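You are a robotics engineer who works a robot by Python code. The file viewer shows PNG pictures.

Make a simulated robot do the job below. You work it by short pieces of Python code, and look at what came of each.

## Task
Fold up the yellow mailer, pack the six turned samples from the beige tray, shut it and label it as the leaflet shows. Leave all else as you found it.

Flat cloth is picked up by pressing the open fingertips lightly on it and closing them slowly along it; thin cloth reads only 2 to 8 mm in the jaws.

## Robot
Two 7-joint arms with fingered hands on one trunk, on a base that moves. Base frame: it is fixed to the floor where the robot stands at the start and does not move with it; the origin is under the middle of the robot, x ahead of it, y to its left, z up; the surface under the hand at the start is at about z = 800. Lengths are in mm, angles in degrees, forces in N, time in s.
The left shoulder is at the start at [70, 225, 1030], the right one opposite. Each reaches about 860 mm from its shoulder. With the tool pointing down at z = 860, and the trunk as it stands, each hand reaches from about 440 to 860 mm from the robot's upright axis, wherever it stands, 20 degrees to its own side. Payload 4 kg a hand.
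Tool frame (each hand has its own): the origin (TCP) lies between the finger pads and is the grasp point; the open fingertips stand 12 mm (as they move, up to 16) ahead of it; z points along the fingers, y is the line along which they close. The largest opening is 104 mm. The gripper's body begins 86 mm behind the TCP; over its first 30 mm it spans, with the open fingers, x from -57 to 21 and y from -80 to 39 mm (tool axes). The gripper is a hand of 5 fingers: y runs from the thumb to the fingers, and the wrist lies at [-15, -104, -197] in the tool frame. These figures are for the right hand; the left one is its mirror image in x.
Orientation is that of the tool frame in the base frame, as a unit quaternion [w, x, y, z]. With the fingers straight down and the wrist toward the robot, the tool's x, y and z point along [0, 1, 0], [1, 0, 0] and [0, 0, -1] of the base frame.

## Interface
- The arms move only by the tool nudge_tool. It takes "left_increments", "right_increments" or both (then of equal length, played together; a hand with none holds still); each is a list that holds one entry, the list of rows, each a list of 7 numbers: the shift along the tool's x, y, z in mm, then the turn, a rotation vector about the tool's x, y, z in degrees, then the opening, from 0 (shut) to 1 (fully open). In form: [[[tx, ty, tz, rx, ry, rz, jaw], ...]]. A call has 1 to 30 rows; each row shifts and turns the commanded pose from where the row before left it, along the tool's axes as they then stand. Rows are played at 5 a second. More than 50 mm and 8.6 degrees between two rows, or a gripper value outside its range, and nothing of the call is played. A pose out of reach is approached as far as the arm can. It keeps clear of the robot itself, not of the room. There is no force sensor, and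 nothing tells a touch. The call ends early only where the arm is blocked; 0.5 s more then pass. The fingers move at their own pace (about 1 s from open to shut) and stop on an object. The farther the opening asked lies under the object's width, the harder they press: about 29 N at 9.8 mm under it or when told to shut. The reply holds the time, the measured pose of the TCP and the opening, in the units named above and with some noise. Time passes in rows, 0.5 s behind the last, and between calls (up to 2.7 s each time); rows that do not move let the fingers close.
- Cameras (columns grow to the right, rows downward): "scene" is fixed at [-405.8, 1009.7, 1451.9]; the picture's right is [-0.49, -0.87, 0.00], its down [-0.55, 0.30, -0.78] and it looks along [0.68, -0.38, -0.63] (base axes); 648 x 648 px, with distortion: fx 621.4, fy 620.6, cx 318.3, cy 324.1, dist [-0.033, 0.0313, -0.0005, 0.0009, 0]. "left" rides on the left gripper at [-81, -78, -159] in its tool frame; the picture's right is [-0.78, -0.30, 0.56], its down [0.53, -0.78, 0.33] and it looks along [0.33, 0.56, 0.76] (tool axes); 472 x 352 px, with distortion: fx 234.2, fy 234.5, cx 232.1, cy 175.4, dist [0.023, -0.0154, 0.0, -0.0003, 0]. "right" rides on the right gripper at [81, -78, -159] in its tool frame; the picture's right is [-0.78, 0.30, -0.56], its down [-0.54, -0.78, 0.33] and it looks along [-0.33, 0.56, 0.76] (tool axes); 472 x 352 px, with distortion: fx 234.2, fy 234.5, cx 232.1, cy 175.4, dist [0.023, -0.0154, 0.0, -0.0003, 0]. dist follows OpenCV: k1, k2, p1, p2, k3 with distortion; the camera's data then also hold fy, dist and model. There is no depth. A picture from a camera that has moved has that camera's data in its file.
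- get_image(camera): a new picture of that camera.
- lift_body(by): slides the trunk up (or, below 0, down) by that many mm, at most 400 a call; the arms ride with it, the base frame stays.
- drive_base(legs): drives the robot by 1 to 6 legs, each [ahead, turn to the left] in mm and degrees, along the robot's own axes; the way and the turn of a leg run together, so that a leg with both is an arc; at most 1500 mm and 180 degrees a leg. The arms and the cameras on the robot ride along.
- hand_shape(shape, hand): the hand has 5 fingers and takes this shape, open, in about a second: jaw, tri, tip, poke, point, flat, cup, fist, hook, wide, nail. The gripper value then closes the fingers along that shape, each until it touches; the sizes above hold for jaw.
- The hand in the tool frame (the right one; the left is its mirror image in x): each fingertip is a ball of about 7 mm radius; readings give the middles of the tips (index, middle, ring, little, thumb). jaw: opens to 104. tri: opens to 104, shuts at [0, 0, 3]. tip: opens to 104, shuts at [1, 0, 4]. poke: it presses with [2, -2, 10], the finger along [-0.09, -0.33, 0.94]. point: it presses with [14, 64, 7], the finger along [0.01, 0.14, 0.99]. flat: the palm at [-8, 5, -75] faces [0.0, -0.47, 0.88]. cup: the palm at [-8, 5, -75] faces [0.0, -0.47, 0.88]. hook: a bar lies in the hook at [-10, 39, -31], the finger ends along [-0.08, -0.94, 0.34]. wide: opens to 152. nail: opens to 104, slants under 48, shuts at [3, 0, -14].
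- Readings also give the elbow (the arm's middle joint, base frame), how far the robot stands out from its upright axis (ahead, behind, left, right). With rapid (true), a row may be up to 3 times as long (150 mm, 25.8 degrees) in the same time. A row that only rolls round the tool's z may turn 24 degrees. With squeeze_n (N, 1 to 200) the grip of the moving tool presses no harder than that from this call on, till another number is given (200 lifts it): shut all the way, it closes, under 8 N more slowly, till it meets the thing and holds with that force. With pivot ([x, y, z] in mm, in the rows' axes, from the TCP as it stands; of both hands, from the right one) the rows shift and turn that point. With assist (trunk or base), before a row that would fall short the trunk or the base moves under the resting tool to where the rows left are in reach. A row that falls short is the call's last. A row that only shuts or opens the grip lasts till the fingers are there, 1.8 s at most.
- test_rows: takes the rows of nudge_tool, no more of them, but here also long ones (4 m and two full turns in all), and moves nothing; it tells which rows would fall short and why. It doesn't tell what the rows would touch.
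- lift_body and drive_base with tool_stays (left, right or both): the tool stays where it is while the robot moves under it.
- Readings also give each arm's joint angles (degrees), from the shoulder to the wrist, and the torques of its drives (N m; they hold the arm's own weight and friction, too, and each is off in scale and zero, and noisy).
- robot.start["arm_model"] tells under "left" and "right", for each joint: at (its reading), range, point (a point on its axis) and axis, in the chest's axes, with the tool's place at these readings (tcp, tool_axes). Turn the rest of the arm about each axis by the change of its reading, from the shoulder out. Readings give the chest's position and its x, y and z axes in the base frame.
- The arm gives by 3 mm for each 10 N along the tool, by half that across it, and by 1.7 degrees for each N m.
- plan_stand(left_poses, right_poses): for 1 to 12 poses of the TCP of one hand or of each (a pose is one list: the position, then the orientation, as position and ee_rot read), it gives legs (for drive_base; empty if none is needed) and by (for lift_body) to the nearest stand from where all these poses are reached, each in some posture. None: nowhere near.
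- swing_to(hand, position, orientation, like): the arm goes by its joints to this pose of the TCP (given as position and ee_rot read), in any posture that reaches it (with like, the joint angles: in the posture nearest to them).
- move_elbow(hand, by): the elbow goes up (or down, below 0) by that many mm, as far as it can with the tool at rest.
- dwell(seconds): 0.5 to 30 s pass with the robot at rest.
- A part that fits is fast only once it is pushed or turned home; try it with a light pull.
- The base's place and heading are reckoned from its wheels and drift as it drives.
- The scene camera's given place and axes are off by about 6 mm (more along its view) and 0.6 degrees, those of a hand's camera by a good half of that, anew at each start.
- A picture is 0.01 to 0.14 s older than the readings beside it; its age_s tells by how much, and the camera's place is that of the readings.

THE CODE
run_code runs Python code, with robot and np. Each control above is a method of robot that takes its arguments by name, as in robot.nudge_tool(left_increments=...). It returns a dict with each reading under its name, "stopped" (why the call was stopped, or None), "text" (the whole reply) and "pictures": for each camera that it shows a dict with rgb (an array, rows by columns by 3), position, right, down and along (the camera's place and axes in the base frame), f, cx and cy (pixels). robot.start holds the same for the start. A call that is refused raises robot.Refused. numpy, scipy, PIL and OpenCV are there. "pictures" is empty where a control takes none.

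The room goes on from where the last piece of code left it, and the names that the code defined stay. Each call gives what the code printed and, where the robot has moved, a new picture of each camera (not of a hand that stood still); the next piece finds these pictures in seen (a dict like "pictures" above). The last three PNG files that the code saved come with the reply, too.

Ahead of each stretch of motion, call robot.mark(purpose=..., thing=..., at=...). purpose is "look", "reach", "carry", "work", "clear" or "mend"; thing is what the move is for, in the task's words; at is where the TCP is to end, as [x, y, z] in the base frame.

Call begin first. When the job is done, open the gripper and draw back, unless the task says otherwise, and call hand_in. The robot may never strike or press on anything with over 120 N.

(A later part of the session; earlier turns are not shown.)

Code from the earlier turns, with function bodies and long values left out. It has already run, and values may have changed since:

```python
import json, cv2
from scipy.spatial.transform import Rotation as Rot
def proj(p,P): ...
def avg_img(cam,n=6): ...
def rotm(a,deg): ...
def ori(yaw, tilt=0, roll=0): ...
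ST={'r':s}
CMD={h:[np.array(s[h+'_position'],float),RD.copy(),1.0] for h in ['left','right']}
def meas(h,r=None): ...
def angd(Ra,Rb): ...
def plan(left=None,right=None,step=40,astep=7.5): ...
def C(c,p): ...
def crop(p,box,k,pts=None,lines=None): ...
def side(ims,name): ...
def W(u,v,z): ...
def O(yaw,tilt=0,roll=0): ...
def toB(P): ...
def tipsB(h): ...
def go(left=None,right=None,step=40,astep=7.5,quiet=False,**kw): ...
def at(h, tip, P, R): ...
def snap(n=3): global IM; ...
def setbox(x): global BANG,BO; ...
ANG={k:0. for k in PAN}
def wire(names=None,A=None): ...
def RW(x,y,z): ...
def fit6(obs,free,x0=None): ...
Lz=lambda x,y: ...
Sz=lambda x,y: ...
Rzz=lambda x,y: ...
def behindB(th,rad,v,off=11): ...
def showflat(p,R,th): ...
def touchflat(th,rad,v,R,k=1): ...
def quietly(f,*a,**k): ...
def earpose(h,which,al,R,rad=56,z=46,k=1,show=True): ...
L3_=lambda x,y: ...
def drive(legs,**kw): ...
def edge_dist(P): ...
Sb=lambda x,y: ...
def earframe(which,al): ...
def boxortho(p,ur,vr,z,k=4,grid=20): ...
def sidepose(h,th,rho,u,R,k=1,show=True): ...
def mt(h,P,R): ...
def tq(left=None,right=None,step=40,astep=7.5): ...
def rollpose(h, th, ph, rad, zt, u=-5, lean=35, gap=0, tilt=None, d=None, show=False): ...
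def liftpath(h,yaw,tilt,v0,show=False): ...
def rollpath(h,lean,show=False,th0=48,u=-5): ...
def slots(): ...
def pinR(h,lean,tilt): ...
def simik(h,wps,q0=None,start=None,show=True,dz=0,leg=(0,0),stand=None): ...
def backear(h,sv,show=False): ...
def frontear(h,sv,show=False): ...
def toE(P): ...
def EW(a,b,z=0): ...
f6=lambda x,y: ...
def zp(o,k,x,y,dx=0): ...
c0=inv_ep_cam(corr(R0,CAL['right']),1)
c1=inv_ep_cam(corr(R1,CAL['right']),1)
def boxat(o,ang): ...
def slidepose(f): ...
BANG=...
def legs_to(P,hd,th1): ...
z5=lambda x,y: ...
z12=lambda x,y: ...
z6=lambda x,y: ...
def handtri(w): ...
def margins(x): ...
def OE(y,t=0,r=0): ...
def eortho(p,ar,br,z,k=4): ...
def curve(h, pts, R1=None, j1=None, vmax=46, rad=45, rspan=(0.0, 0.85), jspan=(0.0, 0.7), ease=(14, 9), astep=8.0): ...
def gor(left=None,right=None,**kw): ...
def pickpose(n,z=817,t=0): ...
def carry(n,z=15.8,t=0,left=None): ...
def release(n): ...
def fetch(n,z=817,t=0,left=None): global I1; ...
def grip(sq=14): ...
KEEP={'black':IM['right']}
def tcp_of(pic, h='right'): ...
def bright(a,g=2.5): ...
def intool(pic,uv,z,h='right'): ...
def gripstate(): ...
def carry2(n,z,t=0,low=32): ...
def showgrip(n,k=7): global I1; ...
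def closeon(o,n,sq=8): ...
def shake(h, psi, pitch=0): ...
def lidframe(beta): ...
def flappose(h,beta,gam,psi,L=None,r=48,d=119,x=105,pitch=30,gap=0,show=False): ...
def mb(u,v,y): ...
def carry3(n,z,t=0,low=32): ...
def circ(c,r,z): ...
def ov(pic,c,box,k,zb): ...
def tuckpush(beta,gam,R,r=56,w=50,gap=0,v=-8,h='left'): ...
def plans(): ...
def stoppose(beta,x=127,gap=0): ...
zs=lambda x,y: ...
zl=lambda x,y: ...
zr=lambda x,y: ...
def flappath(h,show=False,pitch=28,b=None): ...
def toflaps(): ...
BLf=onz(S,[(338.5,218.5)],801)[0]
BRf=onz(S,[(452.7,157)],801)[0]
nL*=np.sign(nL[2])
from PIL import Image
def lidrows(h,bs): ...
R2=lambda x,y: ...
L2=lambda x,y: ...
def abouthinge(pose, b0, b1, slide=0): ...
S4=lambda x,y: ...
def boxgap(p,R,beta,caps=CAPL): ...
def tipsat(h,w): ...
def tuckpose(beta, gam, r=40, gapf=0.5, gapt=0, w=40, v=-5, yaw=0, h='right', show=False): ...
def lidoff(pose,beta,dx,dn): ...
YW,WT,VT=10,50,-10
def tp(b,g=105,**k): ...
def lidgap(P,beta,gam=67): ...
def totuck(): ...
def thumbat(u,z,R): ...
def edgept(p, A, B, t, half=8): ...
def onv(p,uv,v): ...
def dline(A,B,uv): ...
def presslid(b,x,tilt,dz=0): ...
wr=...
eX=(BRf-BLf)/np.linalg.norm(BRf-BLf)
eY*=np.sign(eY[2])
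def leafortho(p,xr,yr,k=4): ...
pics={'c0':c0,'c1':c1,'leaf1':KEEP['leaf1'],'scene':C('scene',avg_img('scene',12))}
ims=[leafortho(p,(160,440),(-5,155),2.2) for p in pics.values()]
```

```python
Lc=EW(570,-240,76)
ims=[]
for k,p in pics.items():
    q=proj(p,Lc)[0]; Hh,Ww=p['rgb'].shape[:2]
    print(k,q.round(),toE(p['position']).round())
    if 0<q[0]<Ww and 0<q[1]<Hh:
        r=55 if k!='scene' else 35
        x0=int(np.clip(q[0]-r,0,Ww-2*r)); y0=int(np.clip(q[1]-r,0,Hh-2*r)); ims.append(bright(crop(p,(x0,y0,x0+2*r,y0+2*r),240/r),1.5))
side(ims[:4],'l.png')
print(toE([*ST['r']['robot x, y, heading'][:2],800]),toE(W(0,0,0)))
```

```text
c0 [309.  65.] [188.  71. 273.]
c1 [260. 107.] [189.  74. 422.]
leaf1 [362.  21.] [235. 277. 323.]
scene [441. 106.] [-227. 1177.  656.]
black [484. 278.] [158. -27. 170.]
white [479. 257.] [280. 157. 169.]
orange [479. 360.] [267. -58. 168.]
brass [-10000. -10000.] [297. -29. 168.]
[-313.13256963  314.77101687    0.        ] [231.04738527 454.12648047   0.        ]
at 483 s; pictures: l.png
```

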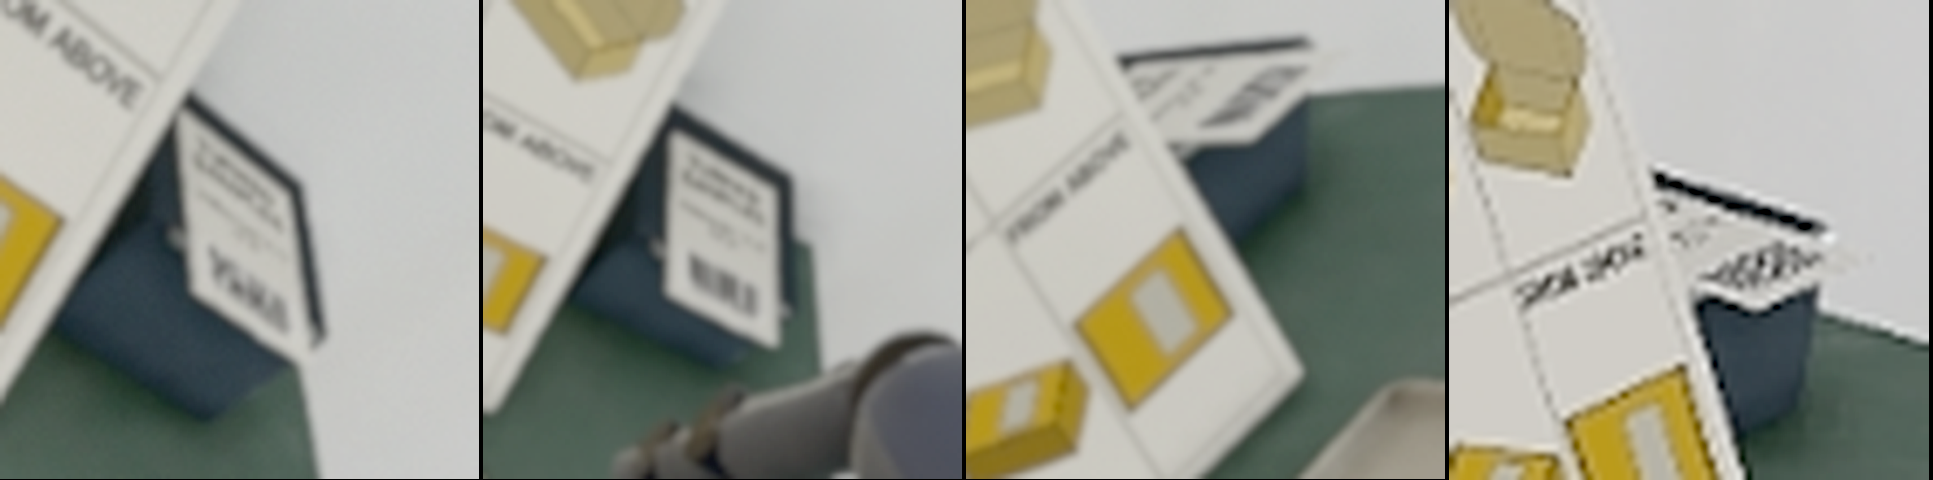

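```python
def UD(yaw,pitch=0):
    # palm up: thumb on top; yaw in the base frame
    a=np.radians(yaw); b=np.radians(pitch); z=np.array([np.cos(b)*np.cos(a),np.cos(b)*np.sin(a),-np.sin(b)]); y=np.array([-np.sin(b)*np.cos(a),-np.sin(b)*np.sin(a),-np.cos(b)])
    return np.c_[np.cross(y,z),y,z]
pL_=EW(531,-242,76)
for yw in (17,10,3):
    R=UD(yw); qq=Rot.from_matrix(R).as_quat(); qq=[qq[3],*qq[:3]]
    r=robot.plan_stand(right_poses=[list(map(float,[*pL_,*qq]))]); print(yw,r['text'])
r=ST['r']; Rc=np.array(r['chest axes']).T; pc=np.array(r['chest position']); sh=Rc@[69.9,-225.3,0]+pc; print(toE(sh),toB(sh))
for yw in (17,10,3): print(yw,np.linalg.norm(pL_+UD(yw)@[-15,-104,-197]-sh),toE(pL_+UD(yw)@[-15,-104,-197]))
```

```text
17 legs: [[0.0, -45.0], [106.1, 0.0], [0.0, 45.0]]
by: -200.0
10 legs: [[0.0, -45.0], [106.1, 0.0], [0.0, 45.0]]
by: -200.0
3 legs: [[0.0, -26.6], [167.7, 0.0], [0.0, 26.6]]
by: 0.0
[-183.29178419  116.64056877  433.8       ] [-488.22914071 -217.26940443  433.8       ]
17 666.5007179866858 [ 335.05441417 -216.71507573  180.        ]
10 658.5730988785705 [ 339.59641998 -193.02378583  180.        ]
3 654.0748048093982 [ 346.9918123  -170.06261848  180.        ]
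at 483 s; pictures: scene
```

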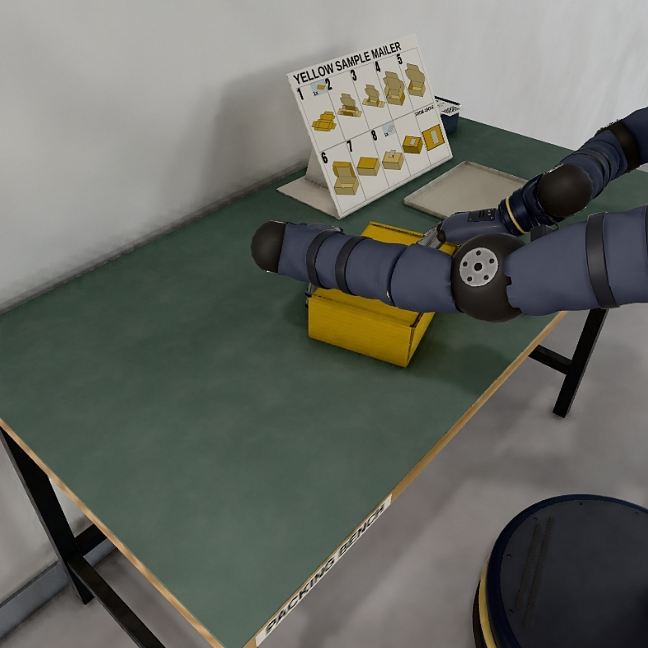

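```python
AH=np.degrees(np.arctan2(104,197))
def HA(hd,pitch,roll):
    # hand axis heading, its pitch downward, roll about it (0 palm down, 180 palm up)
    R=ori(hd,90-AH-pitch); ax=R@np.array([0,104,197.])/np.hypot(104,197); return rotm(ax,roll)@R
print(angd(HA(10,AH+8,180),UD(10,8)),angd(HA(BANG+10,90-AH-12,0),CMD['right'][1]))
fw=np.array([np.cos(np.radians(34.9)),np.sin(np.radians(34.9)),0]); DR=100
def tolabel(h1=12,p1=8,n=26,pm=0,hm=0,s0=0.06,s1=0.97):
    p0,R0_,j0=CMD['right']; pe=EW(445,-232,104)-DR*fw
    pts=[W(-95,-12,165),EW(250,60,215),pe]
    for vm in np.arange(46,15,-1.):
        c=curve('right',pts,None,40/104,vmax=vm,rad=70,ease=(9,10),jspan=(0.4,0.9))
        if len(c)>=n: break
    out=[]
    for k,(p,R,j) in enumerate(c):
        f=np.clip(((k+1)/len(c)-s0)/(s1-s0),0,1); b=np.sin(np.pi*f)
        out.append((p,HA((BANG+10)*(1-f)+h1*f+hm*b,(90-AH-12)*(1-f)+(AH+p1)*f+pm*b,180*f),j))
    return out
wr=tolabel()
print(len(wr),max(angd(a[1],b[1]) for a,b in zip(wr,wr[1:])))
simik('right',wr[1::3]+wr[-1:])
print(tq(right=wr,step=49.5,astep=8.5))
```

```text
2.292379408356377e-14 0.0
26 8.743870888994662
tcp [-91.0, -8.0, 104.0] e 0.0 q [41, 26, -73, 122, 2, -88, 72] elb [-283.0, -345.0, 209.0] wr [-231.0, -46.0, 274.0] sw 348
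tcp [-94.0, -63.0, 171.0] e 0.0 q [35, 29, -57, 133, 2, -101, 85] elb [-310.0, -363.0, 197.0] wr [-246.0, -91.0, 332.0] sw 292
tcp [-91.0, -166.0, 186.0] e 0.0 q [20, 40, -37, 140, 5, -97, 99] elb [-384.0, -420.0, 194.0] wr [-253.0, -178.0, 339.0] sw 256
tcp [-88.0, -268.0, 199.0] e 0.0 q [2, 43, -9, 141, 13, -91, 111] elb [-460.0, -442.0, 193.0] wr [-257.0, -263.0, 345.0] sw 251
tcp [-85.0, -371.0, 208.0] e 0.0 q [-6, 34, 17, 136, 20, -89, 114] elb [-499.0, -405.0, 162.0] wr [-258.0, -347.0, 348.0] sw 278
tcp [-82.0, -471.0, 186.0] e 0.0 q [-3, 22, 33, 124, 22, -86, 115] elb [-486.0, -350.0, 131.0] wr [-254.0, -428.0, 322.0] sw 334
tcp [-78.0, -569.0, 154.0] e 0.0 q [8, 15, 47, 109, 20, -83, 117] elb [-430.0, -317.0, 124.0] wr [-248.0, -509.0, 287.0] sw 406
tcp [-75.0, -667.0, 121.0] e 0.0 q [25, 14, 63, 89, 13, -80, 118] elb [-346.0, -317.0, 153.0] wr [-239.0, -592.0, 253.0] sw 485
tcp [-73.0, -718.0, 104.0] e 0.0 q [39, 16, 77, 77, 3, -76, 120] elb [-288.0, -329.0, 196.0] wr [-233.0, -633.0, 235.0] sw 526
tcp [-73.0, -718.0, 104.0] e 0.0 q [43, 16, 80, 77, 0, -76, 116] elb [-275.0, -326.0, 206.0] wr [-233.0, -633.0, 235.0] sw 526
(49, ['every row is in reach'])
at 483 s; pictures: scene
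```

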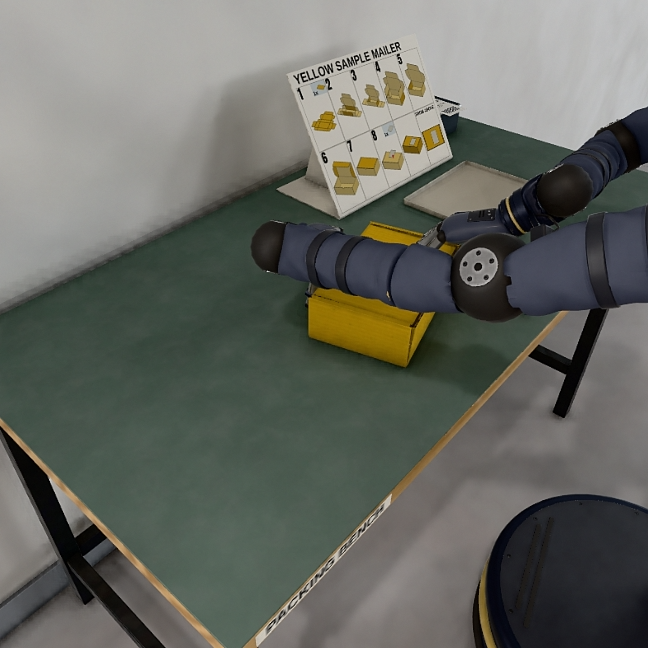

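```python
def tolabel(h1=12,p1=8,n=27,s0=0.03,s1=1.0):
    p0,R0_,j0=CMD['right']; pe=EW(445,-232,104)-DR*fw
    pts=[W(-90,-14,150),EW(315,130,185),pe]
    for vm in np.arange(46,15,-.5):
        c=curve('right',pts,None,40/104,vmax=vm,rad=70,ease=(9,10),jspan=(0.4,0.9))
        if len(c)>=n: break
    out=[]
    for k,(p,R,j) in enumerate(c):
        f=np.clip(((k+1)/len(c)-s0)/(s1-s0),0,1)
        out.append((p,HA((BANG+10)*(1-f)+h1*f,(90-AH-12)*(1-f)+(AH+p1)*f,180*f),j))
    return out
wr=tolabel()
print(len(wr),max(angd(a[1],b[1]) for a,b in zip(wr,wr[1:])))
RLp=O(-80,4)
wl=curve('left',[W(112,32,75),W(100,60,165),W(-50,115,180)],RLp,0.0,vmax=26,rad=50,rspan=(0.25,0.9),jspan=(0.4,0.9),ease=(7,8))
print(len(wl)); wl=wl+[wl[-1]]*(len(wr)-len(wl))
for a,b in list(zip(wl,wr))[:14]: print(tipsat('left',a).round().astype(int).tolist(),round(min(boxgap(a[0],a[1],2)),1),tipsat('right',b).round().astype(int).tolist())
print(tq(left=wl,right=wr,step=49.5,astep=8.5))
simik('right',wr[1::4]+wr[-1:])
print(len(plan(wl,wr,49.5,8.5)[0]['left']))
```

```text
27 7.901601391936437
14
[[97, -30, 71], [143, -24, 93], [108, 82, 32]] 2.7 [[-58, 4, 94], [-55, -44, 110], [-120, -12, 81]]
[[99, -27, 82], [145, -21, 103], [111, 85, 43]] 8.3 [[-58, -2, 109], [-59, -51, 121], [-121, -9, 95]]
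[[101, -22, 100], [146, -16, 121], [112, 90, 60]] 15.6 [[-56, -15, 132], [-63, -65, 141], [-119, -14, 118]]
[[100, -15, 122], [146, -9, 143], [110, 98, 84]] 19.4 [[-50, -43, 152], [-63, -92, 156], [-113, -34, 139]]
[[98, -8, 143], [144, -2, 164], [105, 105, 109]] 27.6 [[-42, -77, 161], [-61, -125, 161], [-104, -60, 148]]
[[90, 3, 161], [136, 9, 181], [94, 112, 131]] 43.2 [[-35, -112, 164], [-58, -157, 160], [-94, -87, 153]]
[[74, 19, 171], [121, 26, 191], [76, 115, 149]] 57.6 [[-28, -147, 167], [-56, -189, 159], [-84, -115, 157]]
[[53, 35, 175], [100, 42, 194], [54, 117, 158]] 65.8 [[-21, -181, 169], [-53, -219, 158], [-73, -143, 162]]
[[31, 50, 175], [78, 58, 193], [31, 118, 163]] 71.0 [[-15, -215, 171], [-51, -248, 157], [-62, -171, 168]]
[[9, 66, 175], [55, 74, 193], [8, 119, 167]] 76.8 [[-9, -249, 173], [-48, -277, 156], [-51, -200, 173]]
[[-14, 81, 175], [32, 90, 193], [-14, 120, 171]] 83.3 [[-3, -283, 175], [-44, -304, 155], [-40, -229, 179]]
[[-35, 96, 176], [12, 105, 193], [-33, 120, 175]] 88.0 [[2, -315, 176], [-41, -331, 154], [-29, -259, 184]]
[[-48, 104, 177], [-1, 114, 194], [-44, 120, 176]] 87.7 [[4, -349, 175], [-40, -357, 151], [-21, -291, 187]]
[[-55, 107, 177], [-8, 116, 194], [-51, 123, 177]] 88.1 [[2, -381, 171], [-42, -384, 146], [-17, -324, 187]]
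(27, ['every row is in reach'])
tcp [-89.0, -9.0, 105.0] e 0.0 q [39, 25, -71, 122, 0, -89, 75] elb [-289.0, -342.0, 201.0] wr [-232.0, -45.0, 273.0] sw 348
tcp [-66.0, -103.0, 160.0] e 0.0 q [30, 33, -50, 131, 2, -95, 90] elb [-337.0, -385.0, 193.0] wr [-223.0, -125.0, 318.0] sw 304
tcp [-33.0, -227.0, 173.0] e 0.0 q [14, 38, -22, 130, 8, -88, 103] elb [-406.0, -415.0, 182.0] wr [-200.0, -229.0, 322.0] sw 310
tcp [-11.0, -354.0, 178.0] e 0.0 q [6, 28, 6, 122, 12, -84, 107] elb [-439.0, -376.0, 148.0] wr [-184.0, -333.0, 319.0] sw 345
tcp [-30.0, -479.0, 154.0] e 0.0 q [6, 17, 30, 113, 15, -80, 109] elb [-439.0, -322.0, 124.0] wr [-202.0, -436.0, 290.0] sw 387
tcp [-52.0, -604.0, 128.0] e 0.0 q [17, 13, 51, 97, 15, -79, 113] elb [-384.0, -308.0, 133.0] wr [-221.0, -539.0, 261.0] sw 453
tcp [-71.0, -708.0, 106.0] e 0.0 q [35, 17, 72, 78, 7, -77, 118] elb [-306.0, -330.0, 182.0] wr [-233.0, -627.0, 237.0] sw 521
tcp [-73.0, -718.0, 104.0] e 0.0 q [41, 16, 78, 77, 2, -76, 119] elb [-282.0, -328.0, 200.0] wr [-233.0, -633.0, 235.0] sw 526
27
at 483 s; pictures: scene
```

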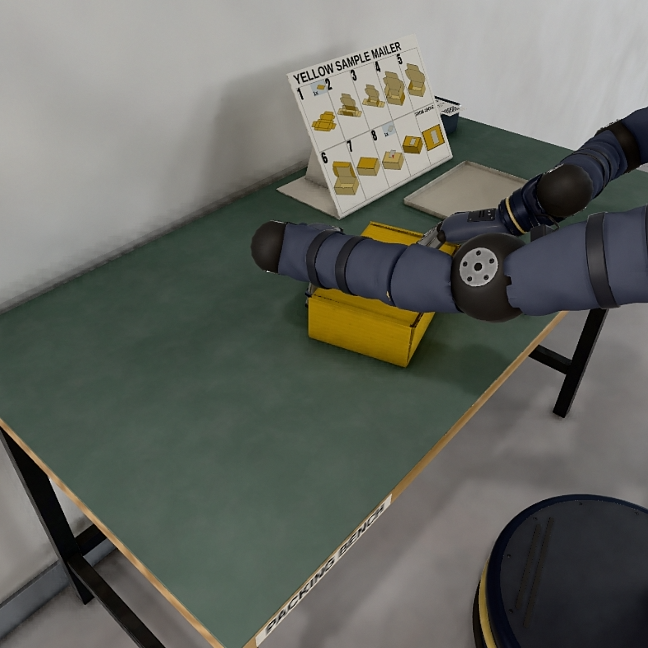

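```python
WL,WR=wl,wr
robot.mark(purpose='reach',thing='label on its dispenser',at=(WR[-1][0]+DR*fw).round(1).tolist())
gor(left=WL[:15],right=WR[:15])
snap(5); KEEP['leaf2']=IM['right']; KEEP['shut']=dict(IM)
side([crop(IM['scene'],(280,140,490,370),4,lines=wire(['lid','front','outL']))],'s.png')
side([crop(IM['left'],(0,0,472,352),2,lines=wire(['lid','front','spL','spR'])),crop(IM['right'],(0,0,472,352),2)],'h.png')
```

```text
left box [-50.3 115.4 179.6] err [-0.3  0.4 -0.4] [ 0.1 -0.1  0. ] w 0.0 q [56, 44, -55, 102, 90, -69, -33] tq [14.46, 2.8, 8.28, 2.71, 0.54, 0.83, 0.02]
right box [ -14.3 -386.9  174.9] err [-0.7 -1.2  1. ] [ 0.1  0.  -0. ] w 46.8 q [3, 58, -7, 120, 24, -72, 141] tq [7.29, 10.68, 7.95, 3.7, -0.55, 0.34, -0.29]
at 487 s; pictures: scene, right, left, s.png, h.png
```

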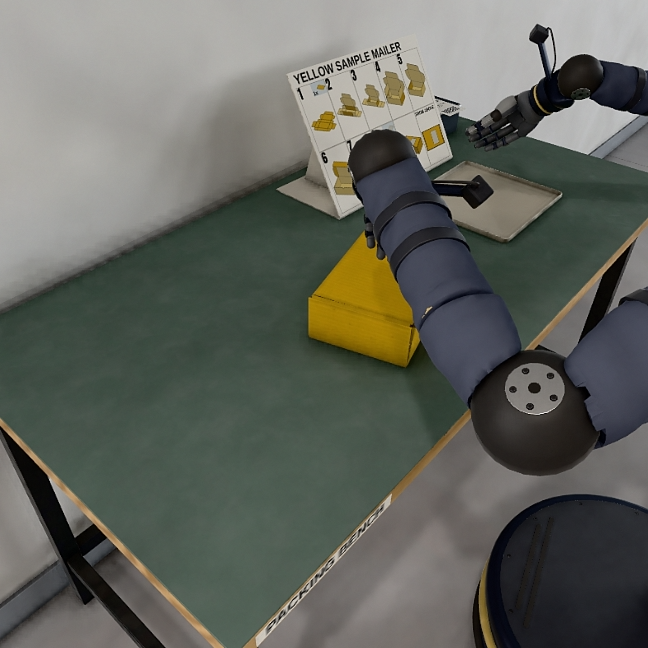

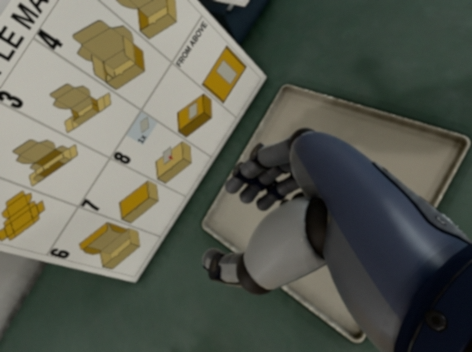

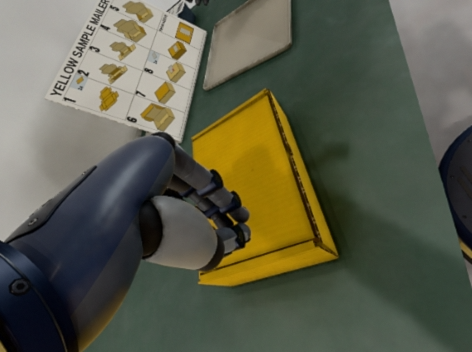

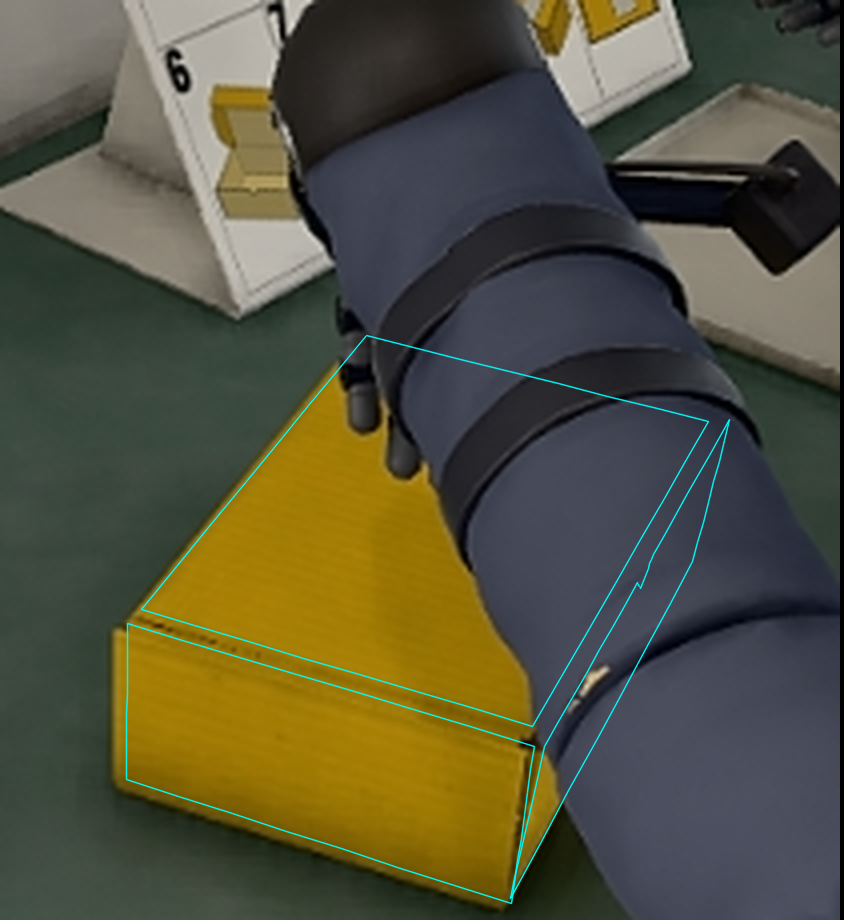

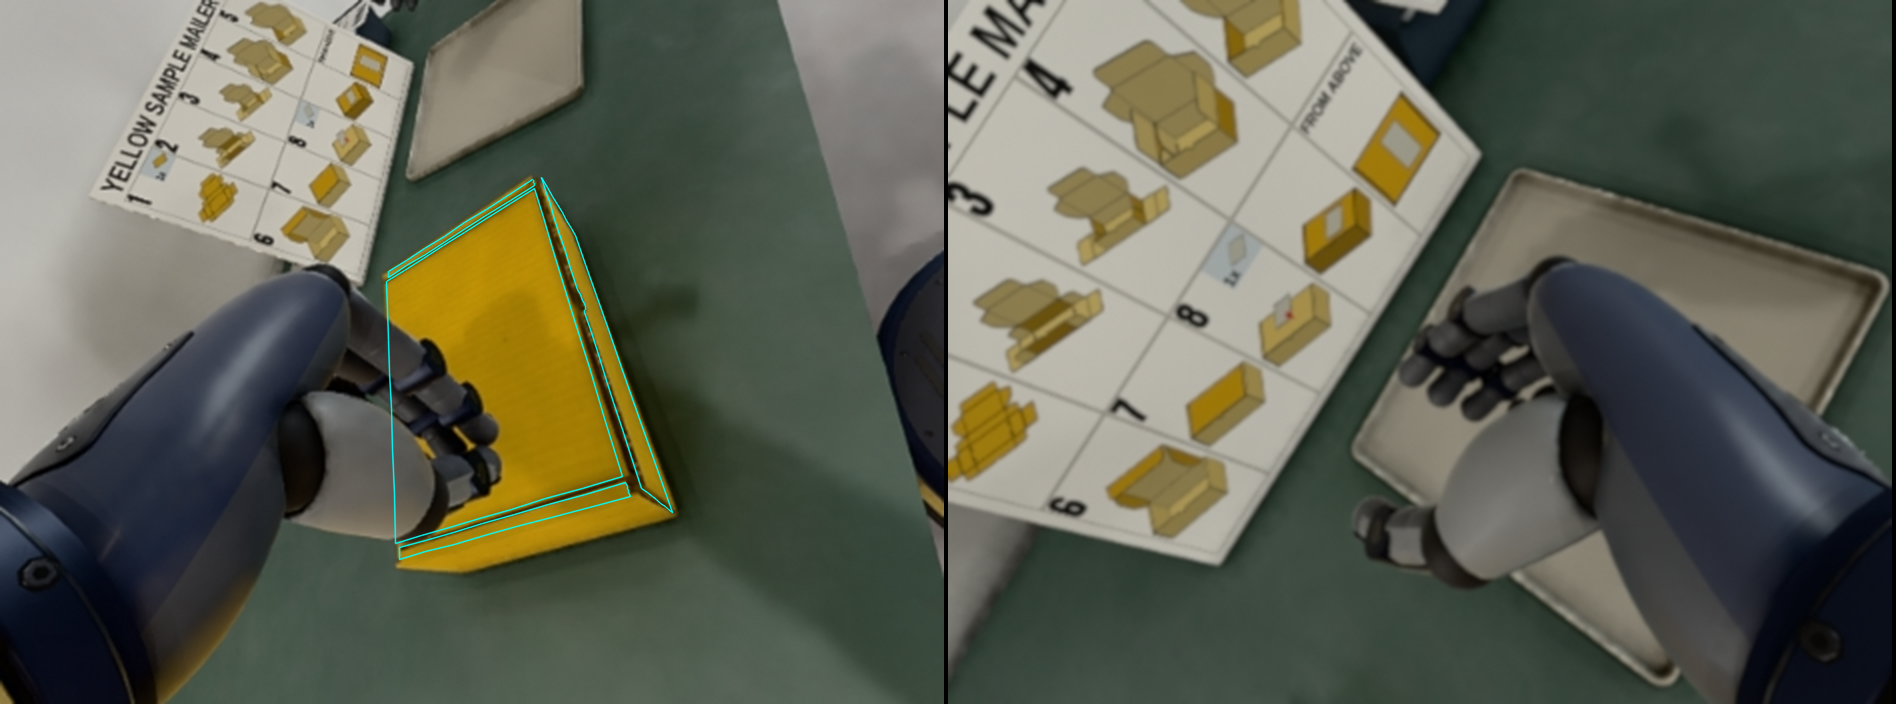

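```python
print(tq(right=WR[15:],step=49.5,astep=8.5))
gor(right=WR[15:])
snap(5); KEEP['lab0']=dict(IM); print(toE(meas('right')[0]), toE(np.array(ST['r']['right_elbow'])))
LAB=[EW(520.2,-198.3,76),EW(516.5,-275.3,76),EW(634.5,-285.3,76),EW(633.5,-204.3,76)]
side([crop(IM['right'],(0,0,472,352),3,lines=[LAB+LAB[:1]])],'h.png')
```

```text
(12, ['every row is in reach'])
right box [ -73.6 -717.6  102.9] err [-0.5  0.2 -1.1] [ 0.1  0.2 -0.3] w 39.7 q [3, 38, 39, 77, 41, -61, 161] tq [6.2, 14.72, 5.65, 6.66, 0.46, 0.64, -0.27]
[ 347.83998744 -257.69950534  102.9       ] [-102.08496476  -79.9054183   179.5       ]
at 490 s; pictures: scene, right, h.png
```

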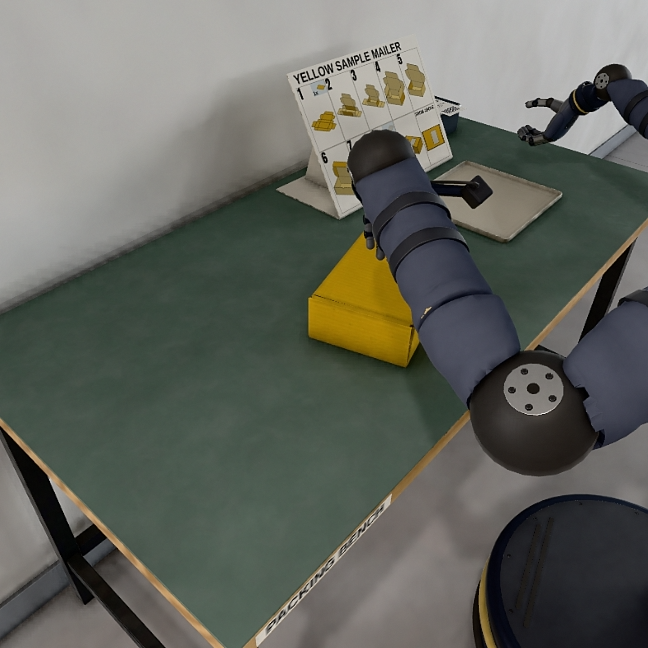

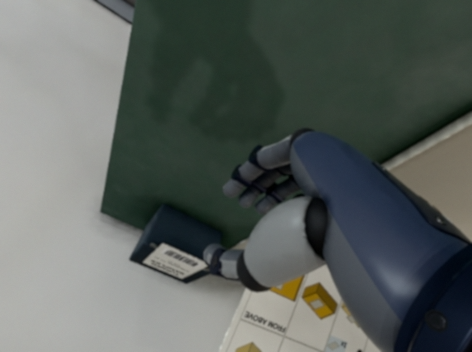

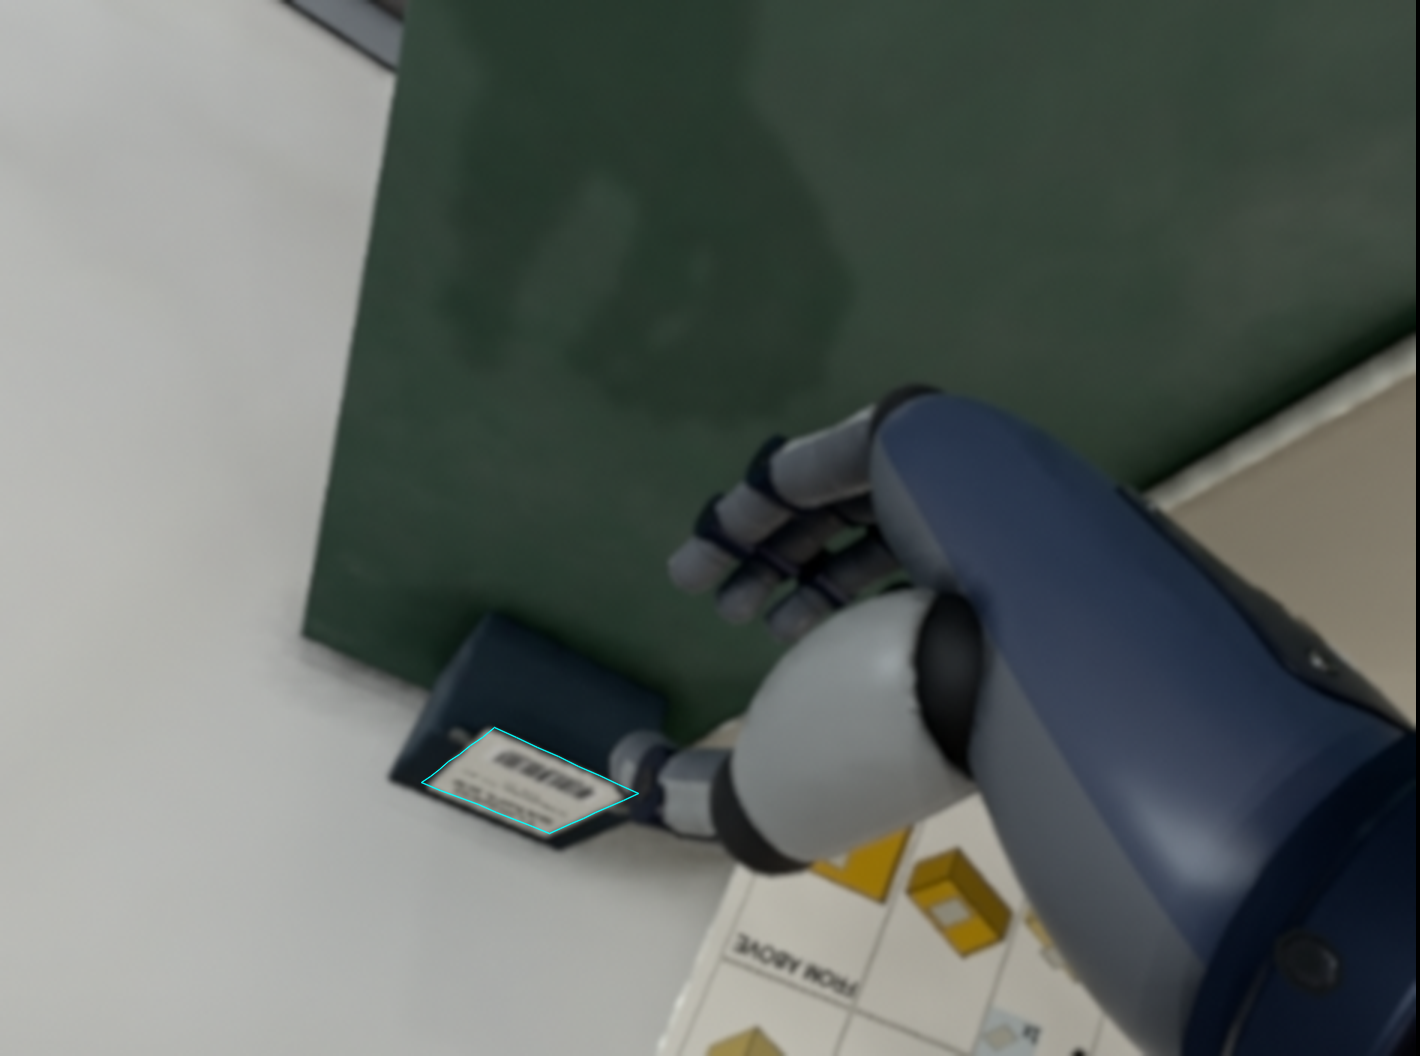

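```python
robot.mark(purpose='reach',thing='label on its dispenser',at=(CMD['right'][0]+DR*fw).round(1).tolist())
r=drive([[DR,0]])
snap(6); KEEP['lab1']=dict(IM); print(toE(meas('right')[0]), toE(np.array(ST['r']['right_elbow'])))
side([crop(IM['right'],(0,0,472,352),3,lines=[LAB+LAB[:1]])],'h.png')
side([crop(IM['left'],(0,0,472,352),3,lines=wire(['lid','front','spL','spR']))],'l.png')
```

```text
[-112.9, 248.8, 35.0] [-118.0, 246.9, 1234.0]
left box [ 49.7 115.6 180.4] err [0. 0. 0.] [0. 0. 0.] w 0.0 q [56, 44, -55, 102, 90, -69, -34] tq [14.06, 3.31, 8.33, 3.21, 0.48, 1.0, 0.05]
right box [  28.6 -717.8  105.5] err [0. 0. 0.] [0. 0. 0.] w 39.7 q [3, 38, 39, 77, 41, -60, 161] tq [5.75, 14.64, 5.29, 6.49, 0.43, 0.66, -0.23]
[ 446.47423539 -231.13006553  105.5       ] [ -5.55257542 -53.84802382 180.4       ]
at 492 s; pictures: scene, right, left, h.png, l.png
```

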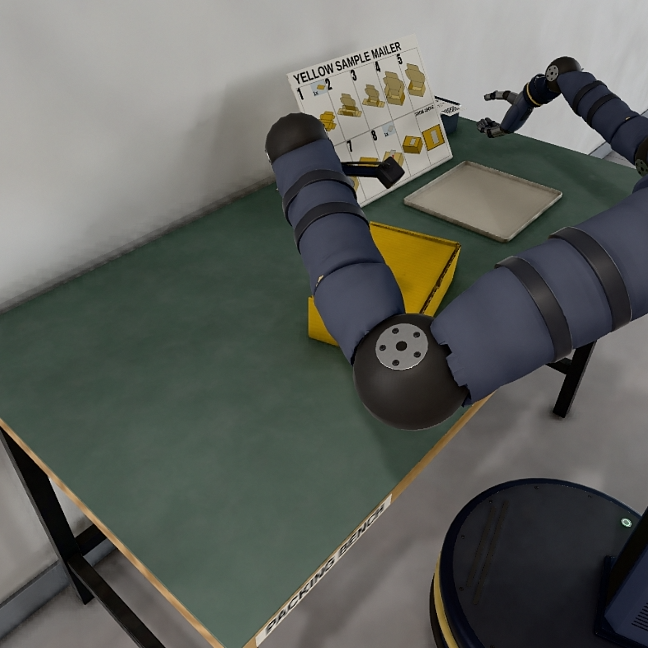

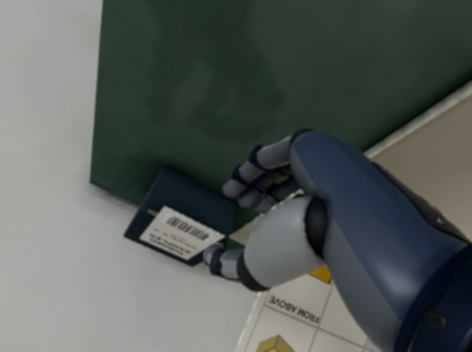

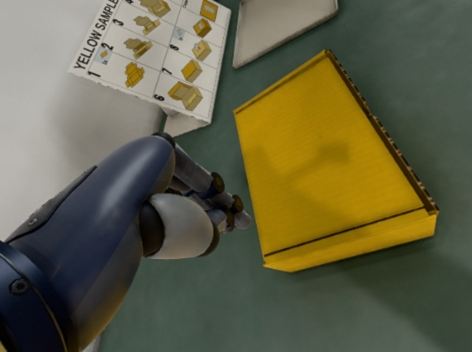

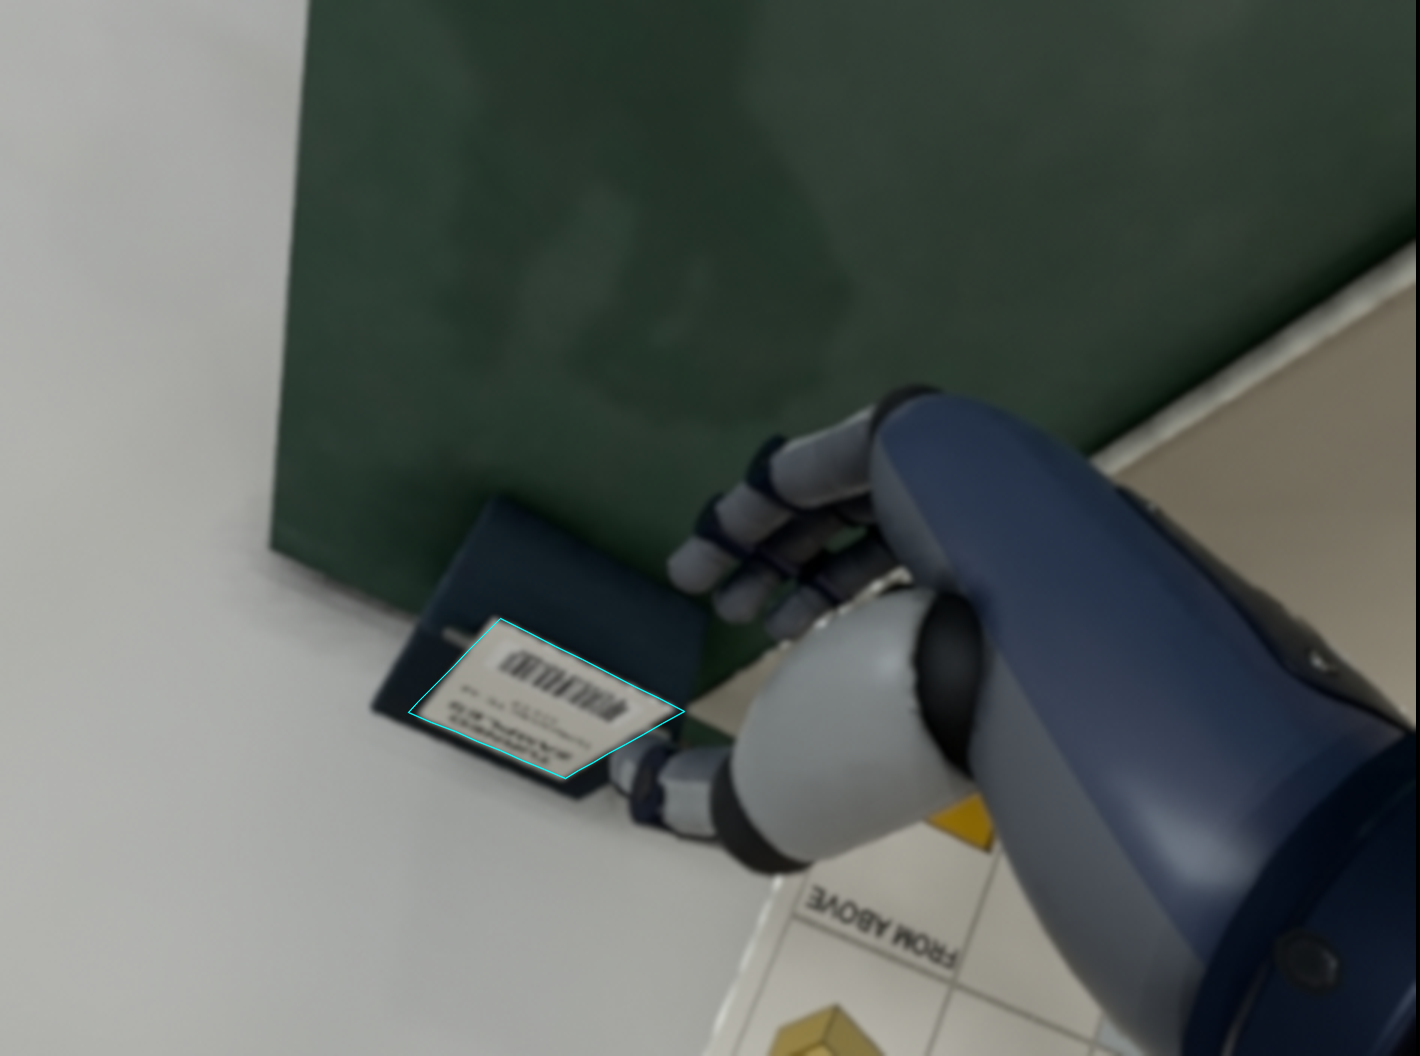

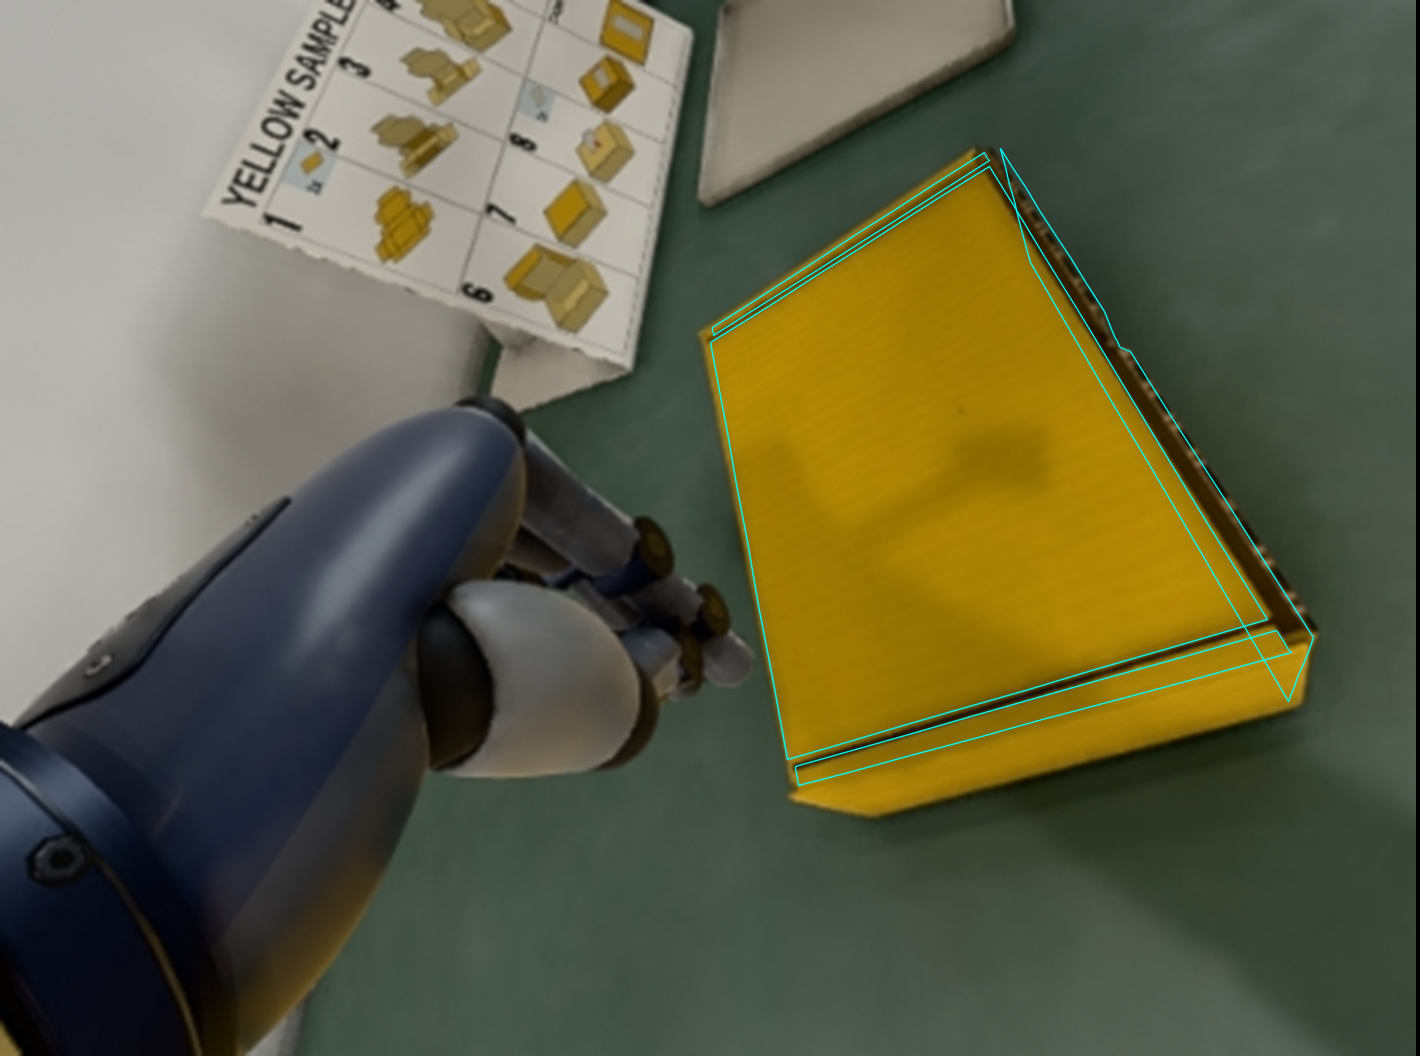

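```python
a=bright(crop(KEEP['lab1']['right'],(115,155,245,275),7),1.6); b=bright(crop(KEEP['lab0']['right'],(115,180,245,300),7),1.6)
side([a,b],'h.png')
side([bright(crop(c0,(260,20,370,130),8),1.4),bright(crop(c1,(210,60,320,170),8),1.4)],'l.png')
```

```text
at 492 s; pictures: h.png, l.png
```

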